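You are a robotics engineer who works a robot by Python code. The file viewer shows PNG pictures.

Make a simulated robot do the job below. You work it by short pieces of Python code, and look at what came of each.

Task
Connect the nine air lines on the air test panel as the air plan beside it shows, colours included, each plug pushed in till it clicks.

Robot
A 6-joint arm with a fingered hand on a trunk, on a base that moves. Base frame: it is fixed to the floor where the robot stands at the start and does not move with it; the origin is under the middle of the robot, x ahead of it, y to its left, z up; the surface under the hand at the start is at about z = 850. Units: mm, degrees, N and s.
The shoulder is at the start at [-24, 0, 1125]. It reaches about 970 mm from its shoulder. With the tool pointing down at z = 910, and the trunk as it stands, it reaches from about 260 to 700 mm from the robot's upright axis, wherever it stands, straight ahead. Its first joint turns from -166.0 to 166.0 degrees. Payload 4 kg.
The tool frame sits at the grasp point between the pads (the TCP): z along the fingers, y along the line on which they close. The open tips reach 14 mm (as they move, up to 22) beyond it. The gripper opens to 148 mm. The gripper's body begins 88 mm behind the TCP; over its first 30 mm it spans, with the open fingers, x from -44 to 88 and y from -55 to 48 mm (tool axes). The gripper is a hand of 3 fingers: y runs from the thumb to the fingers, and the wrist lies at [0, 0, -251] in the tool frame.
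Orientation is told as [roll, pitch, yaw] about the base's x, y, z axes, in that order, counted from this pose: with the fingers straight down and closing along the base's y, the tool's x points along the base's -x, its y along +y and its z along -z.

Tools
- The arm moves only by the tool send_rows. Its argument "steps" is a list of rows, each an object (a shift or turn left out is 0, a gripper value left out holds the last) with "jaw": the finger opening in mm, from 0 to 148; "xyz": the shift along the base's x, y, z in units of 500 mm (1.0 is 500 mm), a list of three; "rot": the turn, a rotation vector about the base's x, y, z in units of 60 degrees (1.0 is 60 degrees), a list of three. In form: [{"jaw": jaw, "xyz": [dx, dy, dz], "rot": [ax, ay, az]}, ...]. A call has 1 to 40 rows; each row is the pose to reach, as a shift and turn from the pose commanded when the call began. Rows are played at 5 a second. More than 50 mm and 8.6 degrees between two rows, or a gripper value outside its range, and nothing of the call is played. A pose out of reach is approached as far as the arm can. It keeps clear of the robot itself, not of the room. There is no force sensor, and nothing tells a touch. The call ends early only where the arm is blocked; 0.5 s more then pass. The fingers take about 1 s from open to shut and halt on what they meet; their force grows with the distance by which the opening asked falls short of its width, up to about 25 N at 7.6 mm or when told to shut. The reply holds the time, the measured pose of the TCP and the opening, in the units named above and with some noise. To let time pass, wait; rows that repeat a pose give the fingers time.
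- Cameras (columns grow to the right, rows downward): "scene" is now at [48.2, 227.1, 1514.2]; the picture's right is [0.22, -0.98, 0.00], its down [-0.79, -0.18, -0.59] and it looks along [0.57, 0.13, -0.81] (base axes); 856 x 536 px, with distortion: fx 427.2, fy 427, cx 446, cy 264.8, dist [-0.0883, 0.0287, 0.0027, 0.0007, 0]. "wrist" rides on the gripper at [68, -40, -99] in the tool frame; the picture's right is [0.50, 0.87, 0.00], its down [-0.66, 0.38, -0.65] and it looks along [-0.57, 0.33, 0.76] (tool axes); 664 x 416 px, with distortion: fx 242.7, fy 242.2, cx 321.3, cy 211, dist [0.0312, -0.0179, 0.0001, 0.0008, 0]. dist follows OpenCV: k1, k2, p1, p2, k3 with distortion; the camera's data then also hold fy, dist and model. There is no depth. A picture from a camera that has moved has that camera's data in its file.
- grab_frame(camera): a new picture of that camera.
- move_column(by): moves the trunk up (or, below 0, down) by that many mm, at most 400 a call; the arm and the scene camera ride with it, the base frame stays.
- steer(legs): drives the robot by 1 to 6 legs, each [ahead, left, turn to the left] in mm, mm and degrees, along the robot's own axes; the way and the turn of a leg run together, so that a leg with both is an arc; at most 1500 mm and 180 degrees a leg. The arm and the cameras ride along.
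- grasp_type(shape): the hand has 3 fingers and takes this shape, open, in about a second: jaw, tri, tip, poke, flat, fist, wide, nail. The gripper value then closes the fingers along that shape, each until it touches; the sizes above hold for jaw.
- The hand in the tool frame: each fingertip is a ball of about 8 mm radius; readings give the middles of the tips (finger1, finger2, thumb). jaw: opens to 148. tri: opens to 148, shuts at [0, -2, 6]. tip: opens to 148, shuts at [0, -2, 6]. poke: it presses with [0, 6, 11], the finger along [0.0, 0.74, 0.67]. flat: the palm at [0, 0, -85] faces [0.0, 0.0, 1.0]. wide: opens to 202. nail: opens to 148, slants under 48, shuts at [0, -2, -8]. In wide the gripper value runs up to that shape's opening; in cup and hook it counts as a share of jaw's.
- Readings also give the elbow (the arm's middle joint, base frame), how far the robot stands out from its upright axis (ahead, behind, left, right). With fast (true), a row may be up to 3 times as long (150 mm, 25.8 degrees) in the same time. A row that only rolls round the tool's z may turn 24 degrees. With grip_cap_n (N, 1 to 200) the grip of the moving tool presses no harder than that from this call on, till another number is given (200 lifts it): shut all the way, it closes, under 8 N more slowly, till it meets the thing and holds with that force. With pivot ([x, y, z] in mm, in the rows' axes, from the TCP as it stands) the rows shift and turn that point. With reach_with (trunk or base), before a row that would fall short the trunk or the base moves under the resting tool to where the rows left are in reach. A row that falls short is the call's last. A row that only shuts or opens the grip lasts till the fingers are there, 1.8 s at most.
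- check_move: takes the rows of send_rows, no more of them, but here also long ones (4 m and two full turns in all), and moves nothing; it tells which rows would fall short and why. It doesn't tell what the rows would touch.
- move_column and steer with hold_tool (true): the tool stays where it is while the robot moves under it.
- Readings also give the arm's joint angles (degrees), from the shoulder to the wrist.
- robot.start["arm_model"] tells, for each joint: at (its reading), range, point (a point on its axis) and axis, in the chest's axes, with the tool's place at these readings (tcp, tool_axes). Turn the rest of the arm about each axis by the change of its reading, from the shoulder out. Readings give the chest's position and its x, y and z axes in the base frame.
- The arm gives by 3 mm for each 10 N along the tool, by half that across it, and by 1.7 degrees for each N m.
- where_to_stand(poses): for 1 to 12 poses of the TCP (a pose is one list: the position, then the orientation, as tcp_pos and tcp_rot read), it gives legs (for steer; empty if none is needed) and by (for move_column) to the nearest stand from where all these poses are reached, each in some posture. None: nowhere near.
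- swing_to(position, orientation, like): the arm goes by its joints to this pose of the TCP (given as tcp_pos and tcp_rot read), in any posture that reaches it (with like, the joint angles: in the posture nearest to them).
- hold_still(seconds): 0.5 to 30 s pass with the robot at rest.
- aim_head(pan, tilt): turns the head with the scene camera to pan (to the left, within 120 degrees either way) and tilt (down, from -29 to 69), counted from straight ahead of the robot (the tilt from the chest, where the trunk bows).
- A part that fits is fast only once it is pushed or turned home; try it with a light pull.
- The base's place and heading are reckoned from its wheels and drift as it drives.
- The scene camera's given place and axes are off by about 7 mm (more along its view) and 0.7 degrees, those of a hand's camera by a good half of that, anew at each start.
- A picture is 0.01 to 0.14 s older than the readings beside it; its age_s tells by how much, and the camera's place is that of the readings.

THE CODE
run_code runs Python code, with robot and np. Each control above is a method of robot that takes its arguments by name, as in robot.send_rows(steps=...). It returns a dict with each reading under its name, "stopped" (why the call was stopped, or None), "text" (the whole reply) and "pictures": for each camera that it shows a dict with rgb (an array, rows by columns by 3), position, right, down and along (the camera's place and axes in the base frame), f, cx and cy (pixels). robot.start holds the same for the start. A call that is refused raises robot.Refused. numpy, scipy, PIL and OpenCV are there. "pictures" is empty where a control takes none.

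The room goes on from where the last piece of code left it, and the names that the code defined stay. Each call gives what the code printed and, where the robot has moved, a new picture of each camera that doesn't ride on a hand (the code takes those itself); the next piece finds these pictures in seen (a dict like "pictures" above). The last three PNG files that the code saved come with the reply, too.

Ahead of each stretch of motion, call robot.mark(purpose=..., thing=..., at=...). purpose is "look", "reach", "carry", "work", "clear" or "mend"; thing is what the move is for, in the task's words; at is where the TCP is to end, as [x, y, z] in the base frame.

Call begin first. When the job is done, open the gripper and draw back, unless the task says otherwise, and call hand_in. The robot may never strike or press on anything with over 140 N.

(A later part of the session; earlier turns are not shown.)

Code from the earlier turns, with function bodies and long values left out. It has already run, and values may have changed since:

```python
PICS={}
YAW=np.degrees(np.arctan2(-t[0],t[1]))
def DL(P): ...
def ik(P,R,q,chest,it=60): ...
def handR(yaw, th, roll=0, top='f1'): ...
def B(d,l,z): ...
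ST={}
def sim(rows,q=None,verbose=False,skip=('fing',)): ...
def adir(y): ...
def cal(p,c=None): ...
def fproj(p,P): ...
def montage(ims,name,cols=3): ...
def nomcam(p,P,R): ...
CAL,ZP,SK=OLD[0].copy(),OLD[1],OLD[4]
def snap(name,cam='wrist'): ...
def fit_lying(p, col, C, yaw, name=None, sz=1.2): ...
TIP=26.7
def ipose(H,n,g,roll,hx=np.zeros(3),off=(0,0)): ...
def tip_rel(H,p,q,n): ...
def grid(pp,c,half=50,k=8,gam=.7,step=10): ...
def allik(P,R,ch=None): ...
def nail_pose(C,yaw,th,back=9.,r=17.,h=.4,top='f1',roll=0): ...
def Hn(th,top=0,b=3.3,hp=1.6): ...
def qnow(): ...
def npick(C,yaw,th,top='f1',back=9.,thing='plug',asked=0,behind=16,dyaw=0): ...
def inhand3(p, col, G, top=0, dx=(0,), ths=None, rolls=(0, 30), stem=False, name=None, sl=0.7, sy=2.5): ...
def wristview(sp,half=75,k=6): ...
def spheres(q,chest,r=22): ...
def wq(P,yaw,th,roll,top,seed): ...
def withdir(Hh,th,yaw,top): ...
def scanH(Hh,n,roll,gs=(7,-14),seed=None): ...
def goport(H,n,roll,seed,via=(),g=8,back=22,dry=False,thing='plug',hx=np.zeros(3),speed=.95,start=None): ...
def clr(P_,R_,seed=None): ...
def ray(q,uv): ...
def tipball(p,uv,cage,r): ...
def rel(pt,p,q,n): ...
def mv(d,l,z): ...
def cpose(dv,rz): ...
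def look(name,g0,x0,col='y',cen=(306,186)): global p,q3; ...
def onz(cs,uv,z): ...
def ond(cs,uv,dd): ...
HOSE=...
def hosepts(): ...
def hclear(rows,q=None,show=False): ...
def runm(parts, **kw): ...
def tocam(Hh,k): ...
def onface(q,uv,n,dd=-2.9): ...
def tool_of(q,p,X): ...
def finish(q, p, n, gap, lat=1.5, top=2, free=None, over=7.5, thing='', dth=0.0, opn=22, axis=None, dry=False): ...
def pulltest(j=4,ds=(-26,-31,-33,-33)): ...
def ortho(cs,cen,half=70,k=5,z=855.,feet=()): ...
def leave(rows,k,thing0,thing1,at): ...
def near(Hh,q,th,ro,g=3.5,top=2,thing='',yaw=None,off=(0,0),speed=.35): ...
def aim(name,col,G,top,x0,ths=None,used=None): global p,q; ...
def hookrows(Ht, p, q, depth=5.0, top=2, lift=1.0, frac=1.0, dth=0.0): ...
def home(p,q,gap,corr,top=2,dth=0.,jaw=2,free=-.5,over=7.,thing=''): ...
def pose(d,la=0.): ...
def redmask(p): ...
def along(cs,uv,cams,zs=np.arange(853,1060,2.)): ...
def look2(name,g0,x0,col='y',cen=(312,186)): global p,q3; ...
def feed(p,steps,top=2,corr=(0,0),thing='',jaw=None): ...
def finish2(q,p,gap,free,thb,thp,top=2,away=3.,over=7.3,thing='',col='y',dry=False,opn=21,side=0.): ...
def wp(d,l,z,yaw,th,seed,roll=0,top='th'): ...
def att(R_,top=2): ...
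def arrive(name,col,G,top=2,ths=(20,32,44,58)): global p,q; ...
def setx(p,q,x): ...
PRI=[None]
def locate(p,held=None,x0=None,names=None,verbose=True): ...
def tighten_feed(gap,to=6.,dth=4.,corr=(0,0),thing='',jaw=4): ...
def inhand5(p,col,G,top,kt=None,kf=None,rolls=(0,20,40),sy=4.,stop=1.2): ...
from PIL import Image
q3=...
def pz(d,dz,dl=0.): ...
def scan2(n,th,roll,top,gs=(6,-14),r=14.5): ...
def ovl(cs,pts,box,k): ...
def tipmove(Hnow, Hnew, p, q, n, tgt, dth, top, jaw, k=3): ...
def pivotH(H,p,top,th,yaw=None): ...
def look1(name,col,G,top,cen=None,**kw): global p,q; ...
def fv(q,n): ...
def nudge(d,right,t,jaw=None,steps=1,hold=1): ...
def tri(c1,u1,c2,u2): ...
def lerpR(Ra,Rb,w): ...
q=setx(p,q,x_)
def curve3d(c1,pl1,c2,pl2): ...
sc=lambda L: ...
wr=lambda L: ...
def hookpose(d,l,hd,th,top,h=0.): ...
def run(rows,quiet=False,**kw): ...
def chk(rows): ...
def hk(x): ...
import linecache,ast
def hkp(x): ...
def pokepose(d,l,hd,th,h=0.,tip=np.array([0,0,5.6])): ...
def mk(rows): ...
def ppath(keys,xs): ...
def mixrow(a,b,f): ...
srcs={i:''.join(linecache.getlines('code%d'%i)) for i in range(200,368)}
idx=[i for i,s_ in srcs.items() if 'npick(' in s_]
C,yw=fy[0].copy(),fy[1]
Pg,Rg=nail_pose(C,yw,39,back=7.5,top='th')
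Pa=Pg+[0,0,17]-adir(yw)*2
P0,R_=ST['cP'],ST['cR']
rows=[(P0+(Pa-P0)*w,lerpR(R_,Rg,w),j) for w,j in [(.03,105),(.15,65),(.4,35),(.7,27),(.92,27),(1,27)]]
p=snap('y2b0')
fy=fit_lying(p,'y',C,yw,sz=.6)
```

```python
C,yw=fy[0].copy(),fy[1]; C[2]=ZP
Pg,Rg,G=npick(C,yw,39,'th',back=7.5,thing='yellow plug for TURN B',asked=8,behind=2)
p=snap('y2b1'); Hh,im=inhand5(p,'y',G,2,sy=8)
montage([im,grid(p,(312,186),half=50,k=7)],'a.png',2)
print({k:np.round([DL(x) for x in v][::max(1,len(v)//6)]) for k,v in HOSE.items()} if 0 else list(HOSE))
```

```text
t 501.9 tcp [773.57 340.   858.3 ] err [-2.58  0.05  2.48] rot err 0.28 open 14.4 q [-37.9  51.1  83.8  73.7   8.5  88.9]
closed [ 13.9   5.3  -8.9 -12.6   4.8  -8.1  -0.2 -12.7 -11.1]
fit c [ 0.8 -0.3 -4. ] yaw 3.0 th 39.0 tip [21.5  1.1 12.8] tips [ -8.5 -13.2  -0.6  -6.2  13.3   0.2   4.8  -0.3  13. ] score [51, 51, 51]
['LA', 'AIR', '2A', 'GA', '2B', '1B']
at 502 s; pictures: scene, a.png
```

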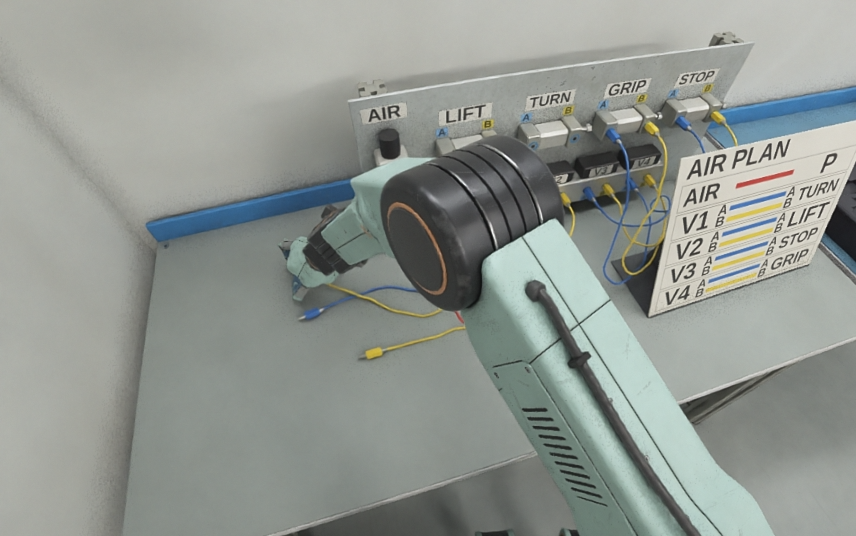

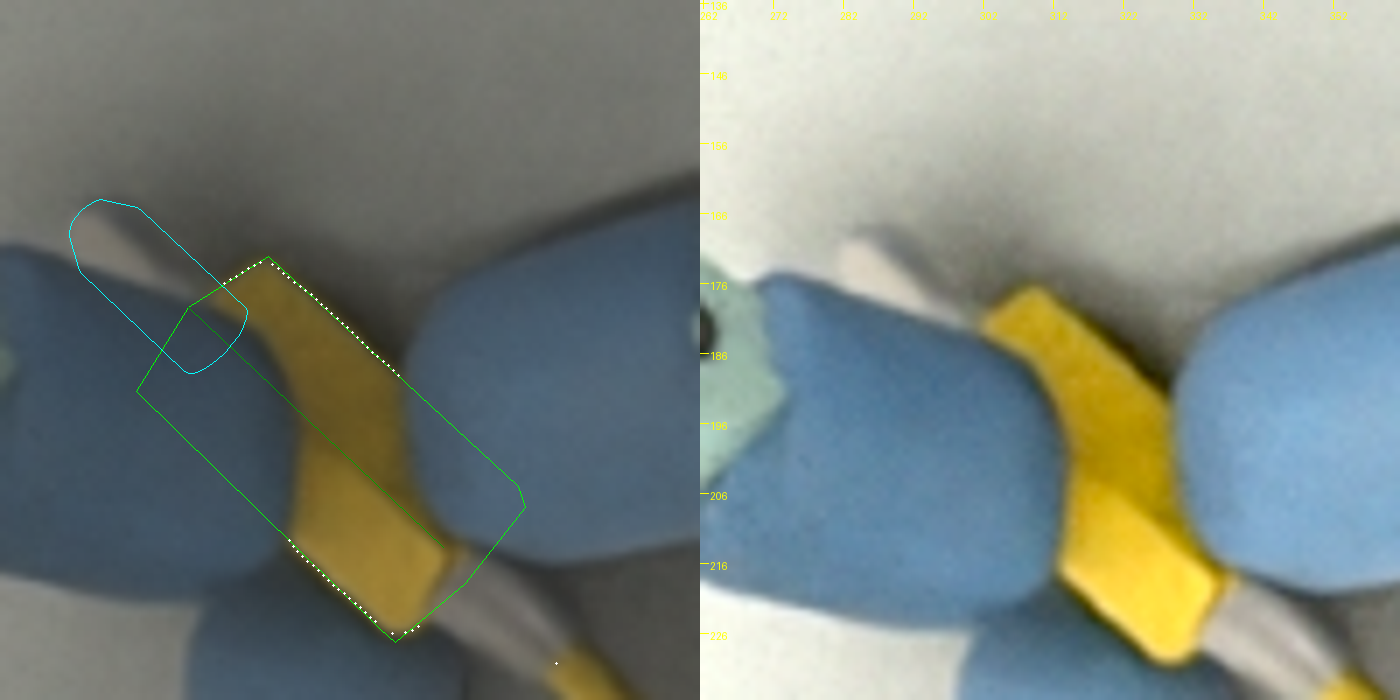

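```python
print({k:np.round(v).astype(int).tolist() for k,v in HOSE.items()})
n='TB'
for ro in (0,5,10): print(ro,scan2(n,42,ro,'th') if 0 else '', [ (q_.round(0)) for q_ in allik(*ipose(withdir(Hn(37,2,b=4.5),39,0,2),n,9,ro))])
def vias(lst,q0=None,top='th'):
    q_=ST['q'] if q0 is None else q0; out=[]
    for d_,l_,z_,hd_,th_,ro_ in lst:
        q_,e=ik(B(d_,l_,z_),handR(YAW+hd_,th_,ro_,top),q_,ST['ch']); out.append((B(d_,l_,z_),q_[3:].copy())); print((d_,l_,z_,hd_),q_.round(0),round(e,1))
    return out
via=vias([(735,325,902,48,39,0),(655,295,912,60,39,0),(540,228,918,76,39,0),(465,120,918,80,39,0),(460,10,928,66,39,0),(520,-80,990,40,39,2),(620,-150,1065,16,39,5)])
```

```text
{'LA': [[722, 44, 1068], [695, 42, 1050], [665, 36, 1015], [648, 33, 982], [642, 35, 952], [650, 45, 872]], 'AIR': [[722, 134, 1068], [695, 131, 1052], [664, 123, 1029], [647, 113, 1007], [633, 101, 985], [621, 83, 960], [594, 59, 930], [561, 40, 920], [534, 59, 922], [554, 77, 908], [593, 83, 901], [636, 81, 890], [674, 65, 890], [705, 20, 915], [722, 9, 928]], '2A': [[722, -148, 928], [700, -146, 915], [680, -120, 890], [665, -50, 868], [660, 20, 868], [652, 72, 880]], 'GA': [[721, -255, 1068], [700, -250, 1045], [675, -240, 1000], [640, -225, 940], [590, -215, 890], [565, -225, 875], [575, -260, 865]], '2B': [[722, -192, 928], [700, -190, 915], [660, -175, 880], [610, -130, 857]], '1B': [[722, -92, 928], [700, -88, 915], [665, -50, 885], [640, 10, 866], [600, 90, 855]]}
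0  [array([  8.,  19., 101.,  47.,  22., 116.])]
5  [array([  7.,  19., 103.,  41.,  17., 120.])]
10  [array([  5.,  18., 104.,  30.,  12., 129.])]
(735, 325, 902, 48) [-36.  43.  93.  76.  15.  79.] 0.0
(655, 295, 912, 60) [-33.  35. 108.  86.  23.  55.] 0.0
(540, 228, 918, 76) [-24.  26. 126.  81.  34.  36.] 0.0
(465, 120, 918, 80) [ -6.  21. 137.  72.  41.  22.] 0.0
(460, 10, 928, 66) [ 13.  19. 138.  68.  44.  22.] 0.0
(520, -80, 990, 40) [ 19.  11. 134.  73.  42.  41.] 0.0
(620, -150, 1065, 16) [ 14.   8. 119.  66.  29.  77.] 0.0
at 502 s; pictures: none, as the robot has not moved
```

```python
n='TB'; ro=2; PRI[0]=[-1.8,-.5,1.6]
Hd=withdir(Hn(37,2,b=4.5),40,0,2); P1,R1=ipose(Hd,n,9,ro)
lift=[(ST['cP']+[0,0,5],ST['cR'],8),(ST['cP']+[0,0,16],ST['cR'],8)]
via=vias([(735,325,902,48,39,0),(655,295,912,60,39,0),(540,228,918,76,39,0),(465,120,918,80,39,0),(460,10,928,66,39,0),(525,-70,990,40,39,2),(625,-135,1055,16,39,4)])
rows=goport(Hd,n,ro,np.array([8,19,101,47,22,116.]),via=via,back=24,g=9,dry=2,start=lift[-1],speed=.9); hclear(rows); print(DL(P1)); chk(lift+rows)
```

```text
(735, 325, 902, 48) [-36.  43.  93.  76.  15.  79.] 0.0
(655, 295, 912, 60) [-33.  35. 108.  86.  23.  55.] 0.0
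(540, 228, 918, 76) [-24.  26. 126.  81.  34.  36.] 0.0
(465, 120, 918, 80) [ -6.  21. 137.  72.  41.  22.] 0.0
(460, 10, 928, 66) [ 13.  19. 138.  68.  44.  22.] 0.0
(525, -70, 990, 40) [ 17.  11. 134.  74.  41.  42.] 0.0
(625, -135, 1055, 16) [ 12.   9. 120.  68.  27.  76.] 0.0
0 [765.01 335.97 884.24] [-37.42  47.35  86.56  69.96  10.53  90.25] 0.0 4 (25, 'table', 'fing1a')
1 [737.35 325.86 901.33] [-36.17  42.8   92.69  75.57  14.31  79.28] 0.0 11 (42, 'table', 'fing1b')
2 [696.31 311.34 908.38] [-34.49  38.37 100.71  82.46  18.71  65.8 ] 0.0 13 (49, 'table', 'fing1a')
3 [655.4  295.18 911.97] [-32.69  34.59 108.11  85.79  22.63  55.09] 0.0 11 (53, 'table', 'fing1a')
4 [615.54 276.43 914.82] [-30.47  31.25 114.55  85.06  26.44  47.5 ] 0.0 8 (56, 'table', 'fing1b')
5 [576.98 255.07 916.98] [-27.72  28.27 120.48  83.38  30.06  41.42] 0.0 6 (58, 'table', 'fing1b')
6 [541.32 229.17 918.  ] [-24.08  25.74 125.92  81.28  33.4   35.79] 0.0 6 (59, 'table', 'fing1b')
7 [509.74 198.35 918.  ] [-19.47  23.59 130.7   78.42  36.11  30.24] 0.0 6 (59, 'table', 'fing1b')
8 [482.28 163.85 918.  ] [-13.83  21.78 134.71  74.94  38.38  25.35] 0.0 6 (59, 'table', 'fing1b')
9 [465.41 123.42 918.  ] [ -6.68  20.69 137.27  71.82  40.49  22.53] 0.0 7 (59, 'table', 'fing1b')
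10 [462.15  79.44 919.58] [  1.11  20.26 137.98  69.84  42.45  22.31] 0.0 8 (60, 'table', 'fing1a')
11 [460.37  35.56 923.98] [  8.62  19.51 138.23  68.41  43.99  22.21] 0.0 8 (65, 'table', 'fing1a')
12 [463.    -5.06 933.16] [ 14.64  17.69 138.35  68.48  44.24  23.06] 0.0 6 (74, 'table', 'fing1b')
13 [478.83 -28.96 949.69] [ 16.64  15.   137.73  70.42  43.5   27.7 ] 0.0 5 (90, 'table', 'fing1b')
14 [499.44 -48.46 968.5 ] [ 17.29  12.57 136.38  72.48  42.44  33.82] 0.0 6 (109, 'table', 'fing2b')
15 [524.05 -69.16 989.24] [ 17.37  10.64 133.94  73.78  40.93  41.37] 0.0 8 (93, 'sign', 'cam')
16 [ 553.68  -91.61 1012.92] [ 16.32   8.93 130.18  73.08  37.7   50.99] 0.0 10 (69, 'sign', 'cam')
17 [ 585.54 -111.04 1036.14] [ 14.23   7.9  125.95  71.2   33.    61.88] 0.0 11 (50, 'sign', 'cam')
18 [ 616.62 -129.54 1052.58] [ 12.26   8.51 121.43  68.71  28.37  73.09] 0.0 11 (39, 'sign', 'cam')
19 [ 644.06 -150.34 1058.9 ] [ 11.14  10.69 116.78  65.49  24.63  84.25] 0.0 11 (32, 'sign', 'cam')
20 [ 671.8  -174.74 1063.4 ] [ 10.21  13.45 111.66  60.11  20.68  96.89] 0.0 13 (29, 'sign', 'fing5a')
21 [ 703.38 -185.18 1064.92] [  8.75  16.96 105.8   53.22  19.11 108.58] 0.0 12 (27, 'cyl', 'fing2t')
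22 [ 720.55 -185.32 1064.92] [  7.88  18.94 102.45  49.31  19.42 112.92] 0.0 4 (12, 'cyl', 'fing2t')
rows 23 end q [  7.88  18.94 102.45  49.31  19.42 112.92] max dq 13 max err 0.0 clear (12, 'cyl', 'fing2t', 22)
hoses {'LA': (111, 'cam', 10), 'AIR': (24, 'fing4a', 9), '2A': (126, 'fing4a', 6), 'GA': (32, 'fing2a', 22), '2B': (130, 'fing0a', 22), '1B': (99, 'fing4a', 7)}
[ 720.55 -185.32 1064.92]
every row is in reach
fingertips at the last pose, as now bent (base frame): [[735.0, 14.0, 1071.0], [728.0, 40.0, 1070.0], [743.0, 31.0, 1083.0]]
at 502 s; pictures: scene
```

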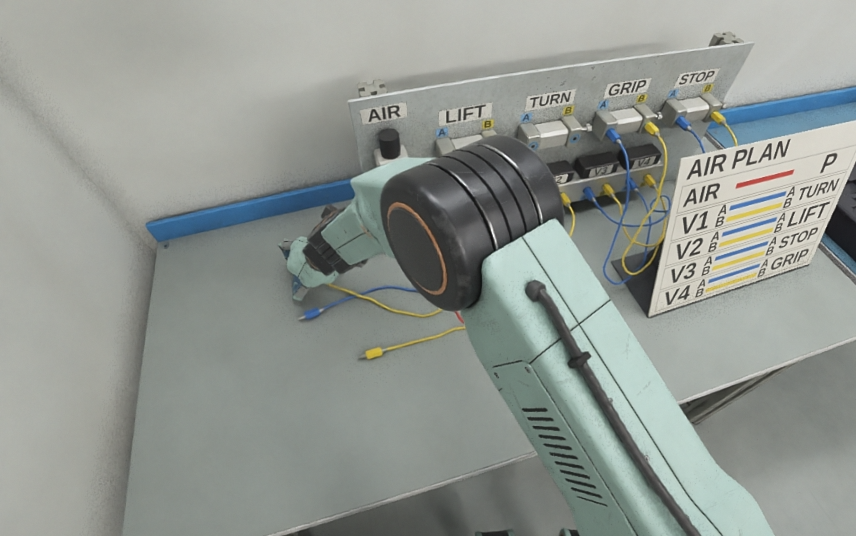

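```python
robot.mark(purpose='carry',thing='yellow plug to TURN B',at=[float(v) for v in P1])
rows=[(a_,b_,8) for a_,b_,_ in rows]; rest=rows[17:]
run(lift+rows[:17],grip_cap_n=15); print(ST['tips'].ravel())
p=snap('y2b2'); Image.fromarray(p['rgb']).resize((1328,832),Image.BICUBIC).save('w.png')
```

```text
t 506.4 tcp [ 552.4   -90.09 1014.5 ] err [-1.28  1.52  1.58] rot err 0.08 open 12.2 q [ 16.4   8.4 130.3  72.5  37.9  51.8]
[ 12.7   5.6  -9.2 -13.    5.3  -8.4  -0.6 -10.8  -9.6]
at 506 s; pictures: scene, w.png
```

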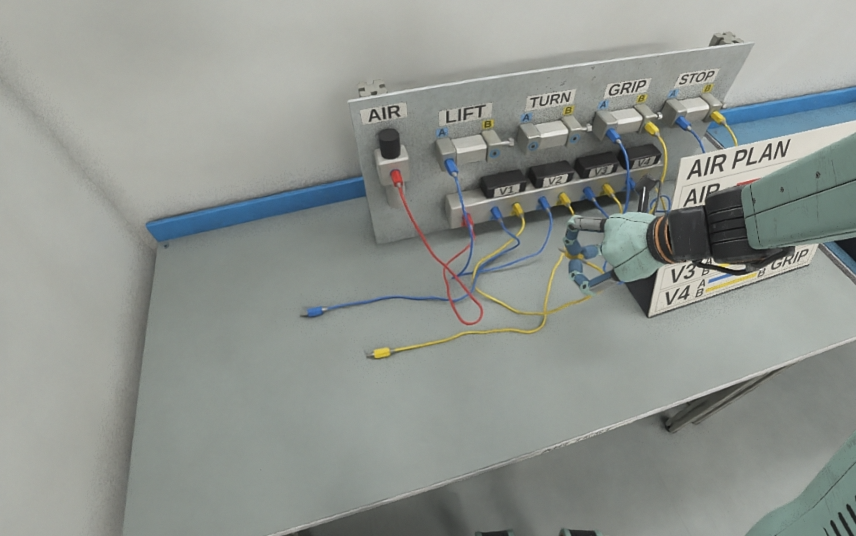

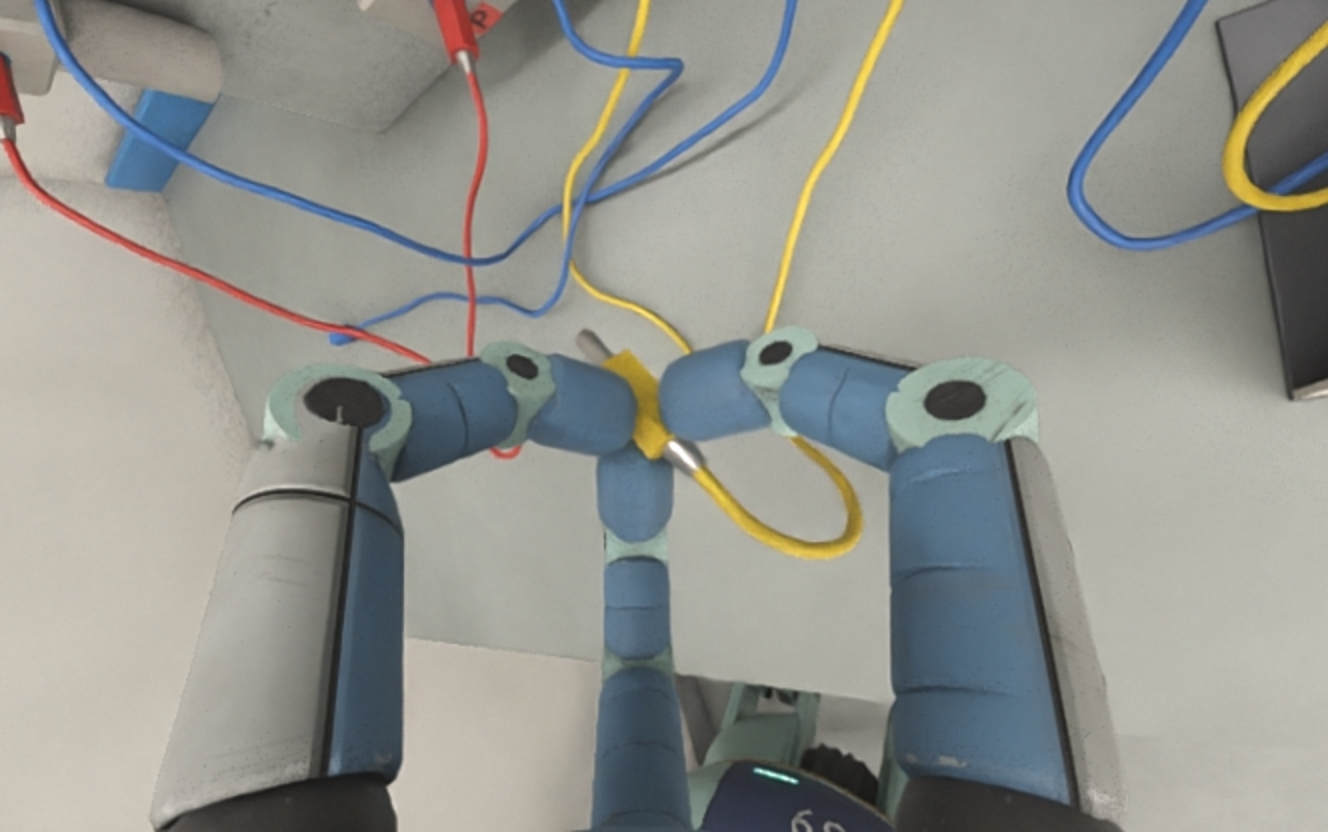

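```python
Hm,im=inhand5(p,'y',Hh,2,sy=8)
P1,R1=ipose(withdir(Hm,42,0,2),n,10,ro); print(DL(P1), att(R1,2))
rows=goport(withdir(Hm,42,0,2),n,ro,np.array([8,19,101,47,22,116.]),via=via[-1:],back=24,g=10,dry=1,speed=.9); hclear(rows)
im.save('b.png')
```

```text
fit c [-0.2 -0.1 -1.5] yaw -1.1 th 44.3 tip [18.9 -0.6 17.2] tips [ -9.  -12.8   2.   -8.7  12.9   1.2   2.2   1.   13.5] score [36, 36, 36]
[ 717.86 -184.61 1066.92] lean 42 head -1 roll -2
rows 7 end q [  8.28  18.16 104.51  58.58  18.32 103.55] max dq 10 max err 0.0 clear (17, 'cyl', 'fing2t', 6)
hoses {'LA': (147, 'fing2t', 0), 'AIR': (155, 'fing2b', 0), '2A': (132, 'fing2b', 6), 'GA': (34, 'fing2a', 6), '2B': (132, 'fing0a', 6), '1B': (145, 'fing2b', 6)}
at 506 s; pictures: b.png
```

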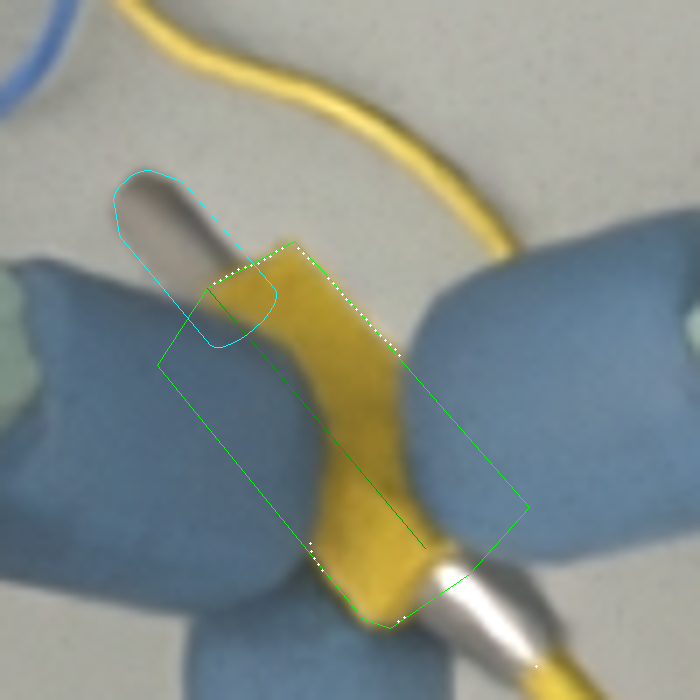

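```python
Hd=withdir(Hm,44,0,2); P1,R1=ipose(Hd,n,9,ro)
rows=goport(Hd,n,ro,np.array([8,19,101,47,22,116.]),via=via[-1:],back=24,g=9,dry=1,speed=.9)
rows=[(a_,b_,8) for a_,b_,_ in rows]
robot.mark(purpose='carry',thing='yellow plug to TURN B',at=[float(v) for v in P1])
run(rows+[rows[-1]]); print(ST['tips'].ravel())
H1=look1('y2b3','y',Hm,2,sy=8); Image.fromarray(p['rgb']).resize((1328,832),Image.BICUBIC).save('w.png')
```

```text
rows 7 end q [  8.57  18.15 105.9   69.02  17.63  93.05] max dq 9 max err 0.0 clear (17, 'cyl', 'fing2t', 6)
t 508.1 tcp [ 716.48 -185.06 1068.5 ] err [-2.4  -0.4   2.47] rot err 0.23 open 12.5 q [  8.6  17.7 106.2  68.5  17.8  93.8]
[ 12.7   5.6  -9.2 -13.    5.3  -8.4  -0.6 -10.8  -9.6]
fit c [-0.  -0.5 -2.2] yaw -2.6 th 40.4 tip [20.3 -1.7 15.1] tips [ -8.2 -12.5   2.2  -8.7  13.1   0.8   3.4   1.7  12.6] score [43, 43, 43]
hand off [-1.54 -0.34  1.35 -0.34  0.02 -0.47] sd [0.48 0.31 0.64] {'LB': 16, 'TA': 48, 'TB': 48} score 96
tip (array([-10.94,  -1.4 ,   3.86]), array([-3.54,  3.63, -4.02])) off [-1.54 -0.34  1.35] [array([-46.5, -11.8,   3.8]), array([-45.6,  13.9,   2.4]), array([-34.9,   1.8,  15. ])]
at 508 s; pictures: scene, a.png, w.png
```

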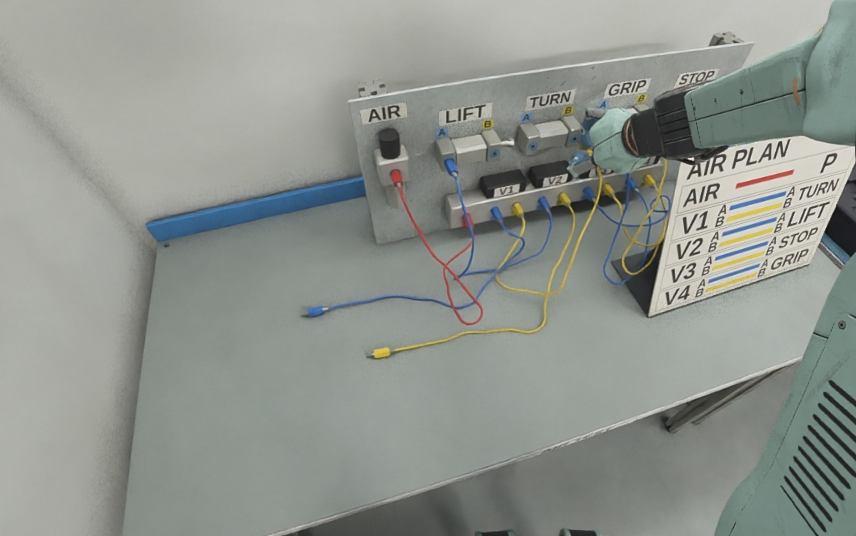

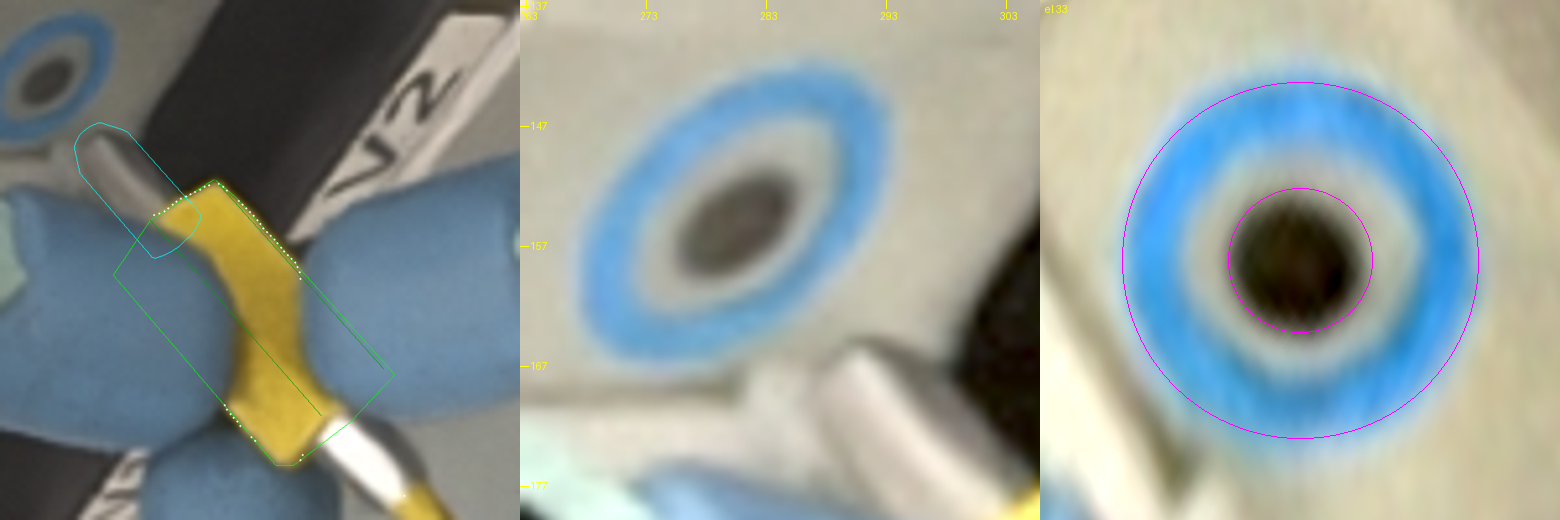

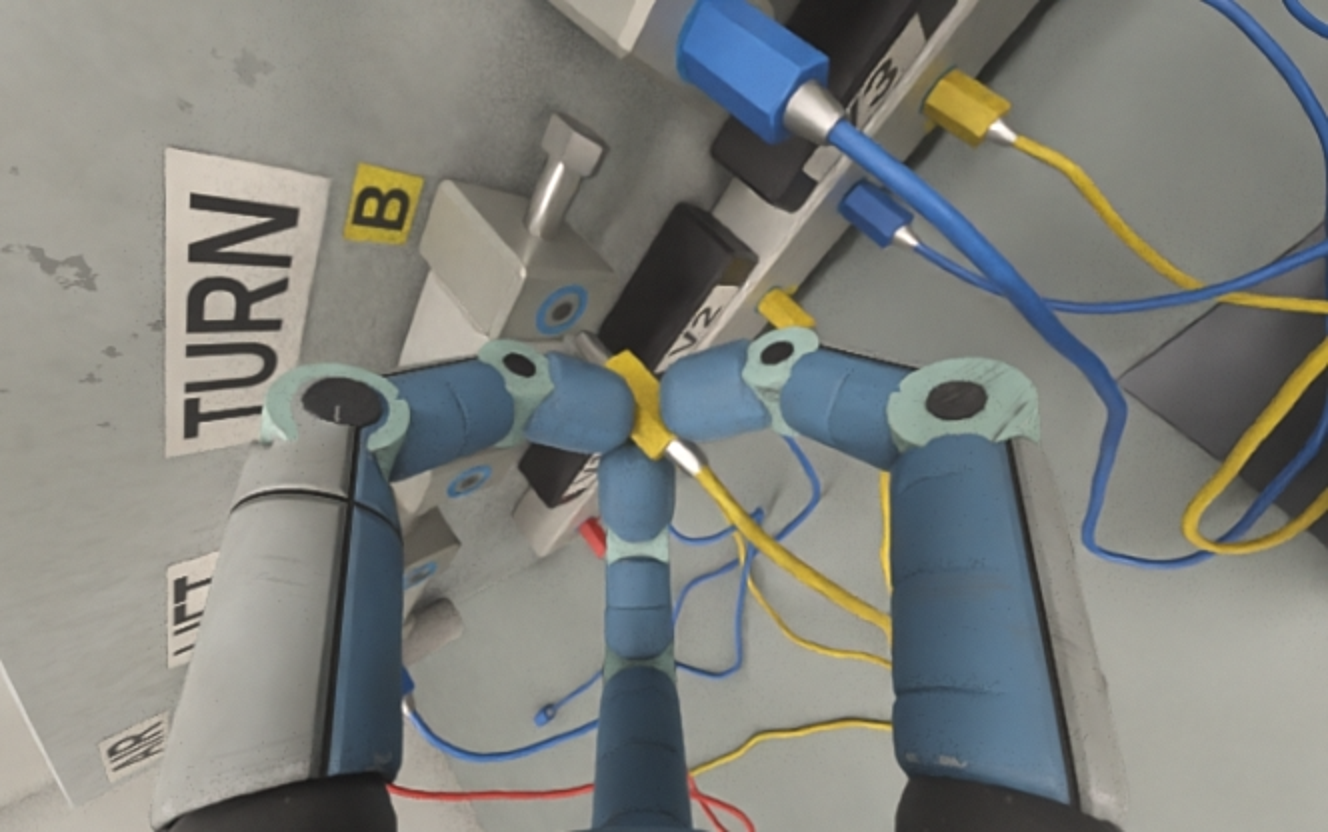

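```python
ims=[]; Hs=[]
pm=PICS['y2b2']
for pp,G_,kt in [(p,Hm,None),(p,H1,np.array([291.4,166.9])),(p,Hm,np.array([291.4,166.9])),(pm,Hm,np.array([291.2,166.3])),(pm,H1,None)]:
    H_,im=inhand5(pp,'y',G_,2,sy=8,stop=.7,kt=kt); Hs.append(H_); ims.append(im.resize((520,520))); print(tip_rel(H_,p,q,n), fproj(nomcam(p,np.zeros(3),np.eye(3)),H_[0]+H_[1][:,0]*TIP))
ims.append(grid(pm,(297,172),half=22,k=12).resize((520,520)))
montage(ims,'a.png',3); print(TIP,SK)
```

```text
fit c [-0.1 -0.4 -2.1] yaw -2.4 th 40.8 tip [20.1 -1.5 15.3] tips [ -8.3 -12.6   2.2  -8.6  13.1   0.9   3.3   1.6  12.7] score [44, 44, 44]
(array([-10.9 ,  -1.24,   3.55]), array([-3.31,  3.21, -4.  ])) [[288.95 165.98]]
fit c [-0.2 -0.4 -2. ] yaw -0.4 th 44.7 tip [18.8 -0.6 16.8] tips [ -8.8 -12.4   1.4  -8.2  13.3   0.9   2.5   1.1  13.1] score [43, 43, 43]
(array([-10.88,  -0.37,   1.53]), array([-1.47, -0.77, -2.94])) [[290.74 167.05]]
fit c [-0.2 -0.4 -2. ] yaw -0.4 th 44.7 tip [18.8 -0.5 16.8] tips [ -8.8 -12.4   1.4  -8.2  13.3   0.9   2.5   1.1  13.2] score [43, 43, 43]
(array([-10.88,  -0.36,   1.51]), array([-1.46, -0.8 , -2.95])) [[290.75 167.06]]
fit c [-0.3 -0.1 -1.5] yaw -1.1 th 44.6 tip [18.7 -0.6 17.3] tips [ -9.  -12.7   2.   -8.7  13.    1.2   2.1   1.   13.6] score [36, 36, 36]
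(array([-10.54,  -0.45,   1.11]), array([-2.19, -0.71, -1.32])) [[290.95 166.51]]
fit c [-0.   0.  -1.7] yaw -1.0 th 43.6 tip [19.3 -0.5 16.7] tips [ -9.  -12.8   1.8  -8.7  12.9   1.    2.4   0.9  13.2] score [40, 40, 40]
(array([-10.54,  -0.28,   1.93]), array([-2.07,  0.34,  4.33])) [[289.8 166.8]]
26.7 -22.322526458111618
at 508 s; pictures: a.png
```

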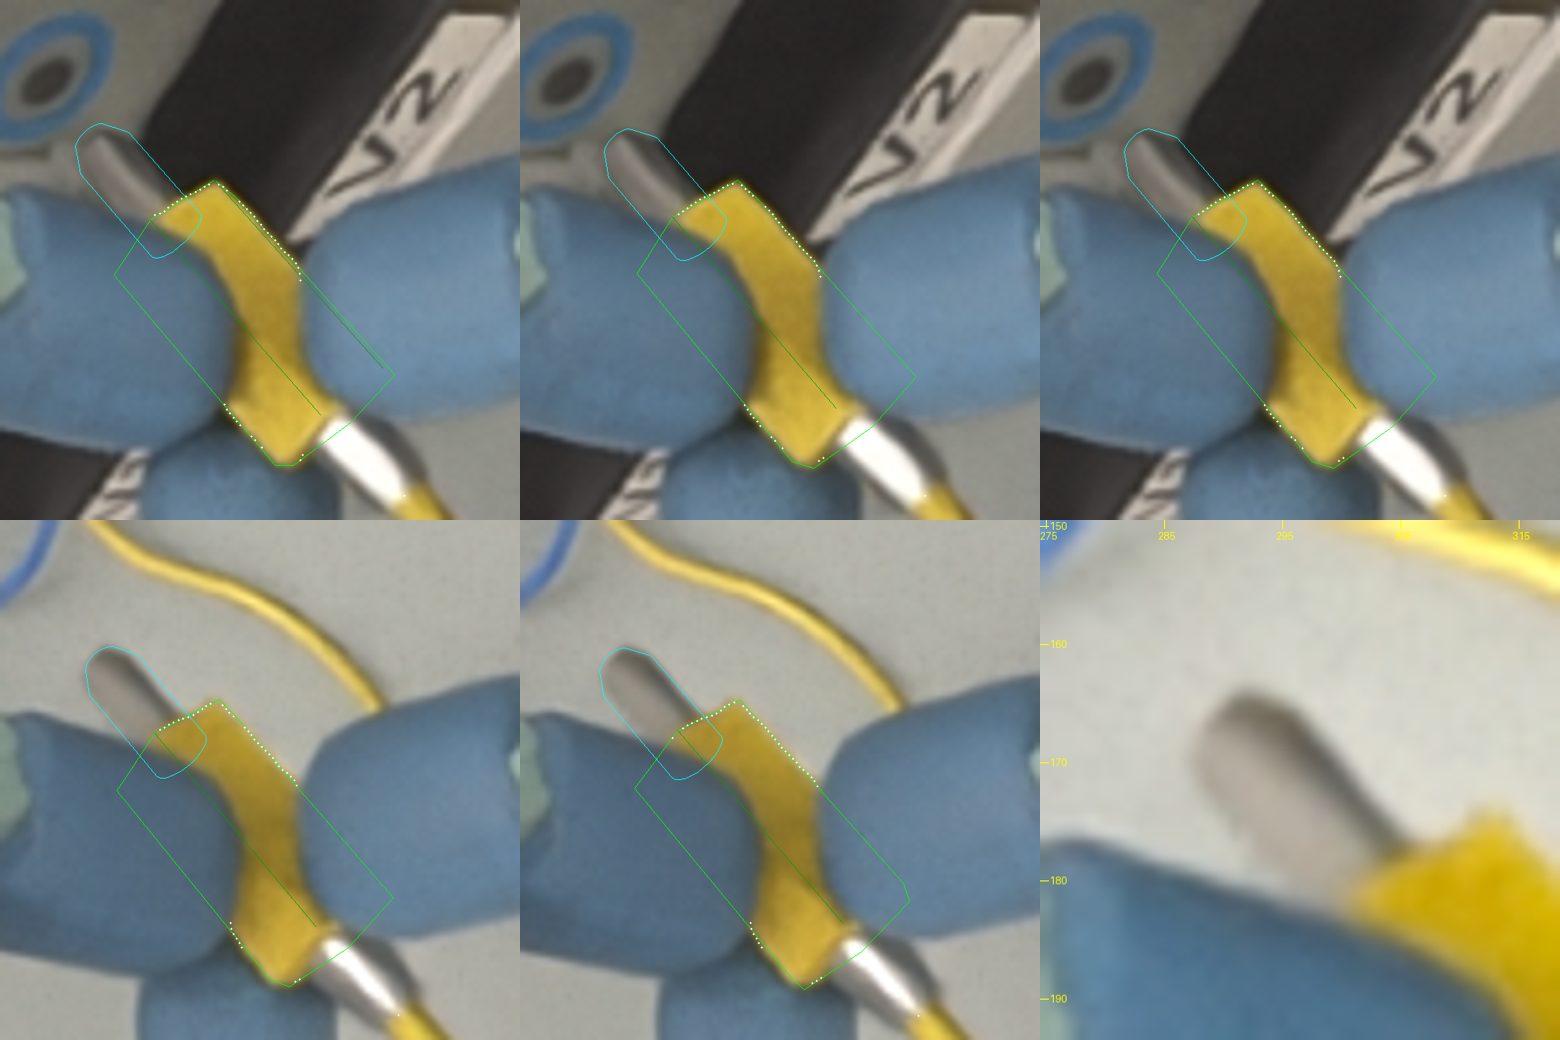

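```python
H2=Hs[2]
rows=tipmove(H2,H2,p,q,n,(-1.5,0,.2),0,2,8,k=2)
robot.mark(purpose='work',thing='yellow plug into TURN B',at=[float(v) for v in rows[-1][0]+mv(6,0,0)])
run(rows+[rows[-1]]); print(ST['tips'].ravel()); H3=look1('y2b4','y',H2,2,sy=8,stop=.7,kt=np.array([291.4,166.9])); print(tip_rel(H2,p,q,n))
```

```text
t 509.2 tcp [ 726.59 -184.76 1067.7 ] err [-1.66 -0.37  2.98] rot err 0.28 open 12.5 q [  8.1  18.8 104.6  67.1  17.6  95.6]
[ 12.7   5.6  -9.2 -13.3   5.3  -8.7   0.6 -11.2  -9.9]
fit c [-0.2 -0.5 -2.3] yaw -0.6 th 44.4 tip [18.8 -0.8 16.4] tips [ -8.5 -12.3   1.3  -8.2  13.7   0.9   2.8   0.   13.4] score [42, 42, 42]
hand off [-2.2  -1.08  2.85 -0.57  0.08 -0.75] sd [0.52 0.38 0.76] {'LB': 28, 'TA': 48, 'TB': 29} score 81
tip (array([-2.38, -1.16,  1.98]), array([-1.97, -0.64, -2.27])) off [-2.2  -1.08  2.85] [array([-37.9, -12.2,   4.1]), array([-37. ,  13.8,   2.8]), array([-26.1,   0.2,  15.7])]
(array([-2.16, -0.97,  1.64]), array([-1.74, -0.92, -3.15]))
at 509 s; pictures: scene, a.png
```

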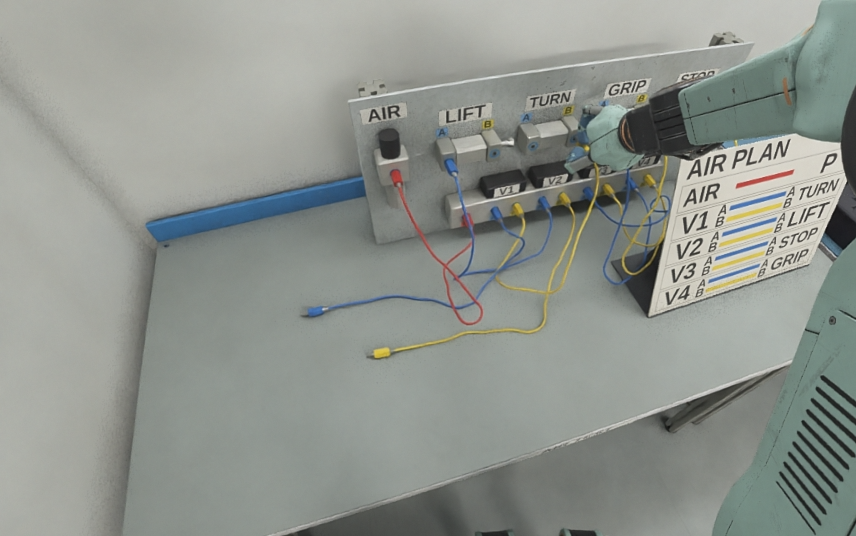

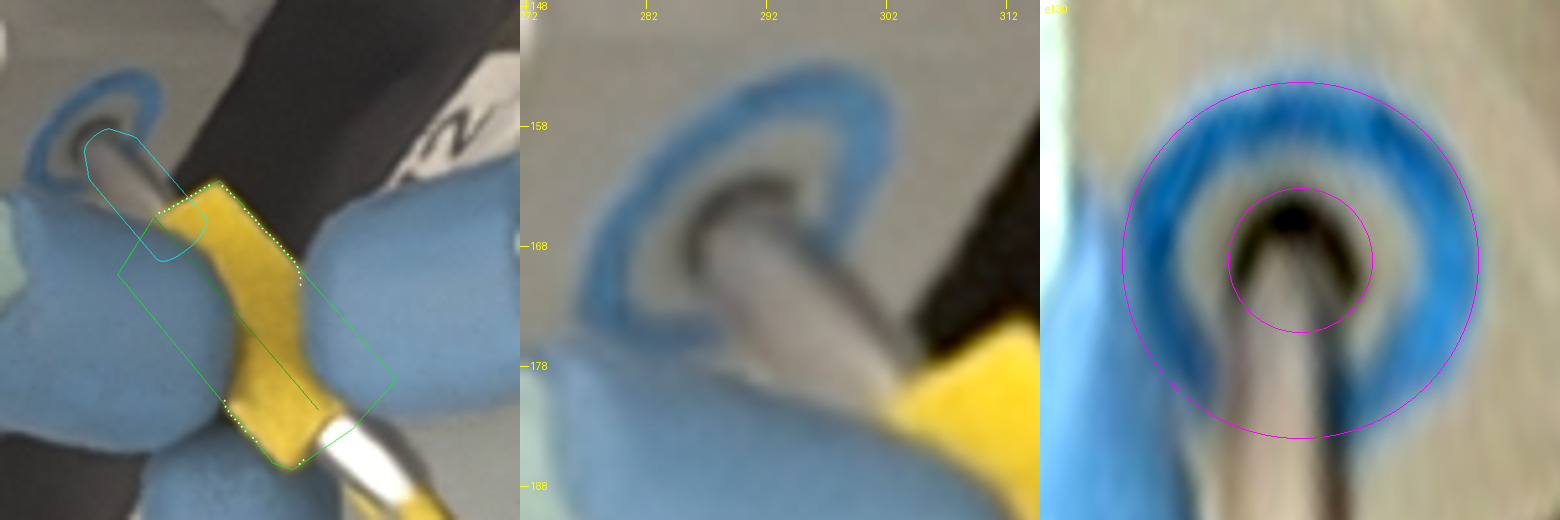

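```python
P0,R_=ST['cP'],ST['cR']; j=ST['jaw']
rows=[(P0+mv(*v),R_,j) for v in [(.8,.3,-.6),(2.4,.3,-.7),(4.2,.3,-.7),(5.8,.2,-.9),(5.8,.2,-.9)]]
run(rows); print(ST['tips'].ravel()); x=look2('y2b5',10,[-1.9,-.7,2.1],col='y'); print(x)
```

```text
t 510.2 tcp [ 731.29 -183.36 1066.7 ] err [-2.75  0.89  2.88] rot err 0.28 open 12.5 q [  7.9  19.5 103.5  65.9  17.5  97. ]
[ 12.7   5.6  -9.2 -13.3   5.3  -8.7  -0.1 -11.2  -9.9]
TB gap 10.8 yaw -1.6 pitch 0.6 roll 56 score 41 rings {'LB': 27, 'TA': 40, 'TB': 27} hand off [-2.58 -1.21  1.97]
[array([-32.4, -12.2,   2.3]), array([-31.6,  13.7,   1.1]), array([-20.6,   0.8,  13.9])]
[10.82 -1.62  0.63 56.17 -0.57 -0.18]
at 510 s; pictures: scene, a.png
```

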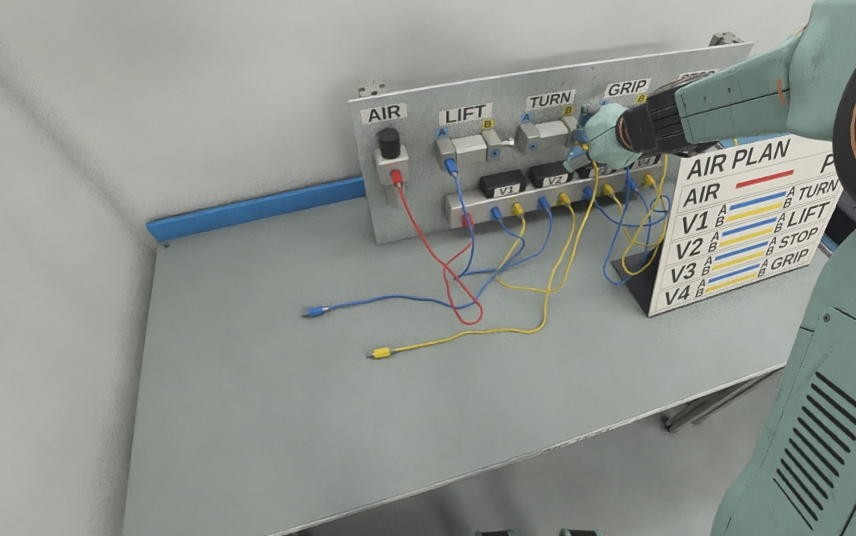

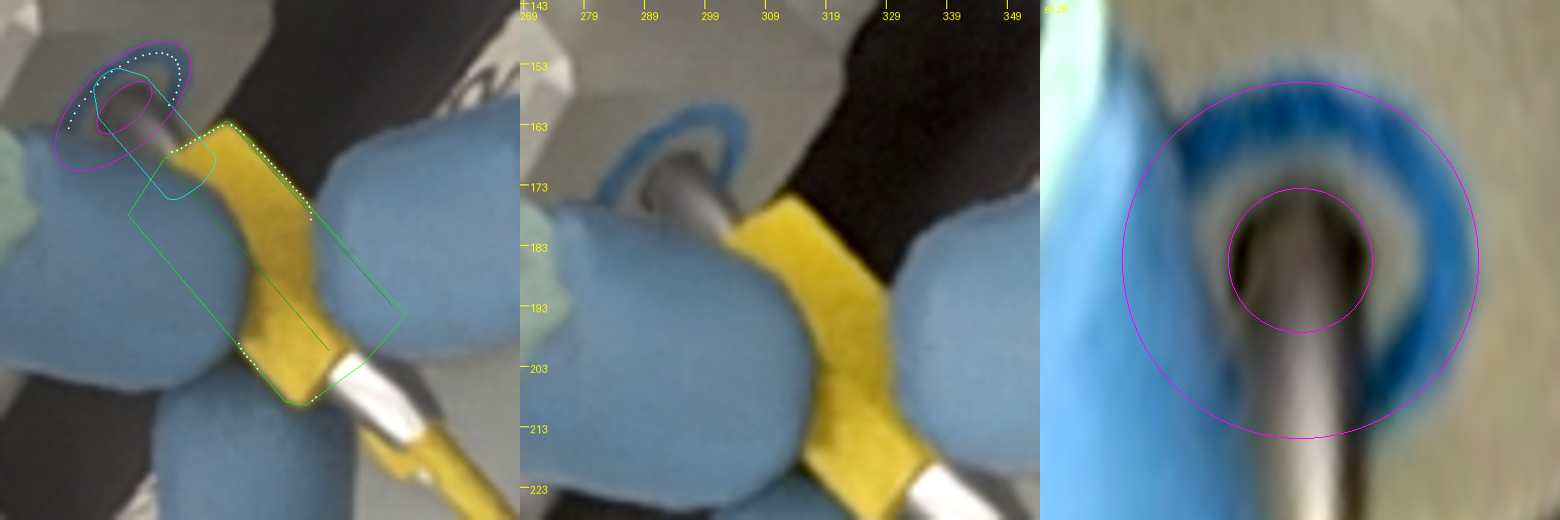

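```python
print(clr(ST['cP'],ST['cR']))
run([(ST['cP']+mv(.5,-.2,0),ST['cR'],4.5)],quiet=True,grip_cap_n=200)
feed(p,[(1.6,1),(3.2,2),(4.6,3)],top=2,corr=(-.3,-.1),thing='yellow plug into TURN B')
x=look2('y2b6',6,[-2.2,-1,2],col='y'); print(x)
a,b=finish2(q3,p,x[0],[-1.9,-.7,2.],45,47,top=2,thing='yellow plug into TURN B',dry=True,opn=20,over=7.)
```

```text
[(1, 'cyl', 'fing1t'), (26, 'plugs', 'fing3a'), (42, 'panel', 'fing2t'), (49, 'sign', 'hand-120')]
[(-2, 'cyl', 'fing1t'), (23, 'plugs', 'fing3a'), (38, 'panel', 'fing2t'), (50, 'sign', 'hand-130')]
t 512.4 tcp [ 735.87 -185.16 1066.2 ] err [-3.4  -0.37  1.94] rot err 0.42 open 11.4 q [  8.1  19.9 104.5  78.6  17.2  83.9]
[ 12.7   5.6  -9.2 -11.5   6.   -9.4   0.5  -7.5 -11.6]
TB gap 6.3 yaw -0.4 pitch 0.4 roll 6 score 33 rings {'LB': 31, 'TA': 43, 'TB': 23} hand off [-3.01 -1.32  2.19]
[array([-27.7, -12.9,   2.5]), array([-28. ,  11.3,   1.2]), array([-20.4,  -0.3,  13.1])]
[ 6.26 -0.41  0.39  6.39 -0.13 -0.02]
from [-26.    0.4   1.1] 47.0 clear [(4, 'cyl', 'fing1t'), (26, 'plugs', 'fing2a')] [(7, 'cyl', 'fing1t'), (27, 'plugs', 'fing2a')] [(1, 'cyl', 'fing1t'), (24, 'plugs', 'fing3a'), (41, 'panel', 'fing2t')]
at 513 s; pictures: scene, a.png
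```

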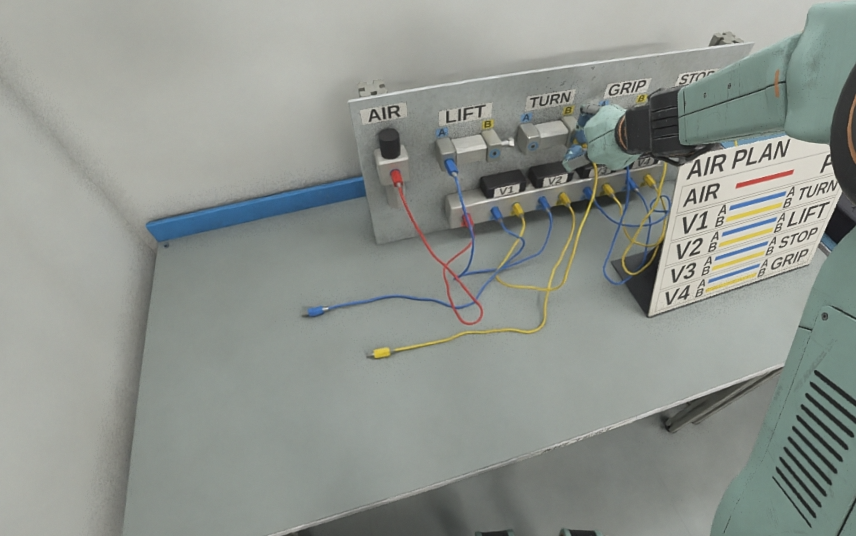

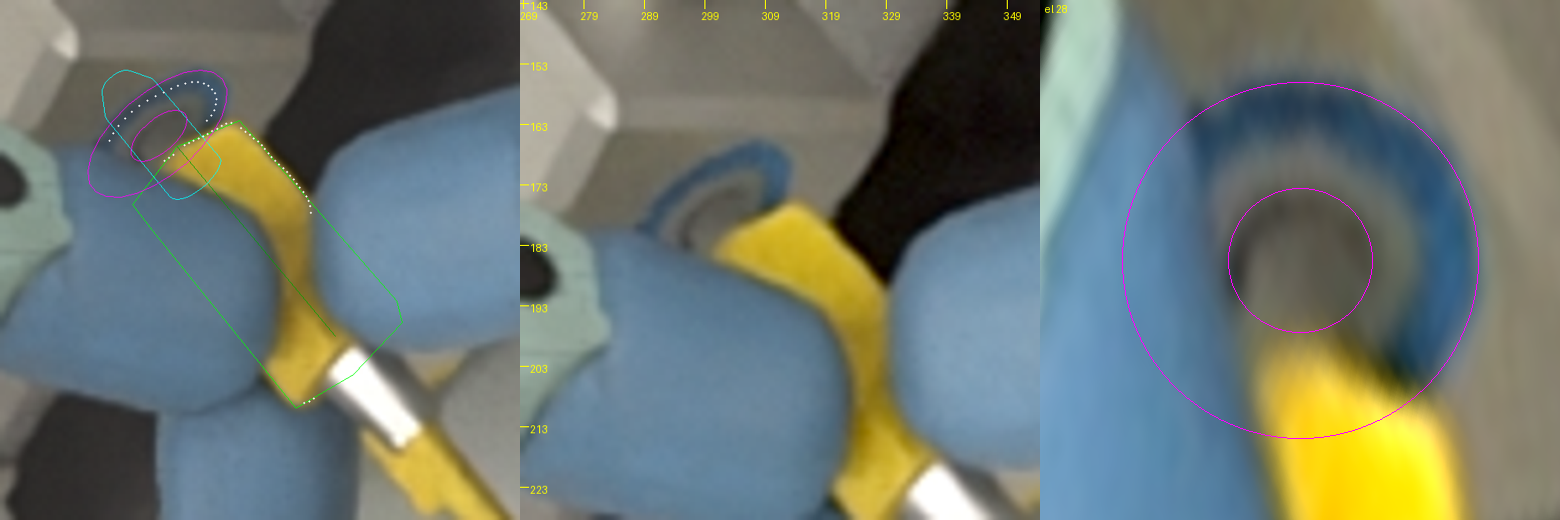

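```python
finish2(q3,p,6.3,[-2.0,-.8,2.],48,50,top=2,thing='yellow plug into TURN B',opn=20,over=7.)
x=look2('y2b7',0.5,[-7,-1,2.5],col='y'); print(x)
```

```text
from [-26.1   0.3   1.1] 47.0 clear [(4, 'cyl', 'fing1t'), (26, 'plugs', 'fing2a')] [(8, 'cyl', 'fing1t'), (27, 'plugs', 'fing2a')] [(3, 'cyl', 'fing1t'), (24, 'plugs', 'fing3a'), (43, 'panel', 'fing2t')]
t 515.8 tcp [ 734.6  -185.92 1068.3 ] err [-9.04 -0.9   2.95] rot err 0.24 open 11.2 q [  8.5  19.7 106.7  94.8  18.1  67.7]
[  9.6   7.9 -10.6 -11.2   8.6  -8.4   0.1  -8.6 -11.7]
TB gap 1.0 yaw 1.5 pitch 0.7 roll 7 score 55 rings {'LB': 17, 'TA': 48} hand off [-8.13 -3.12  0.53]
[array([-30.9, -12.1,  -0.2]), array([-29.9,   8.7,  -2.2]), array([-21.3,  -2.6,  13.2])]
[ 0.96  1.48  0.72  6.6  -2.5  -0.24]
at 516 s; pictures: scene, a.png
```

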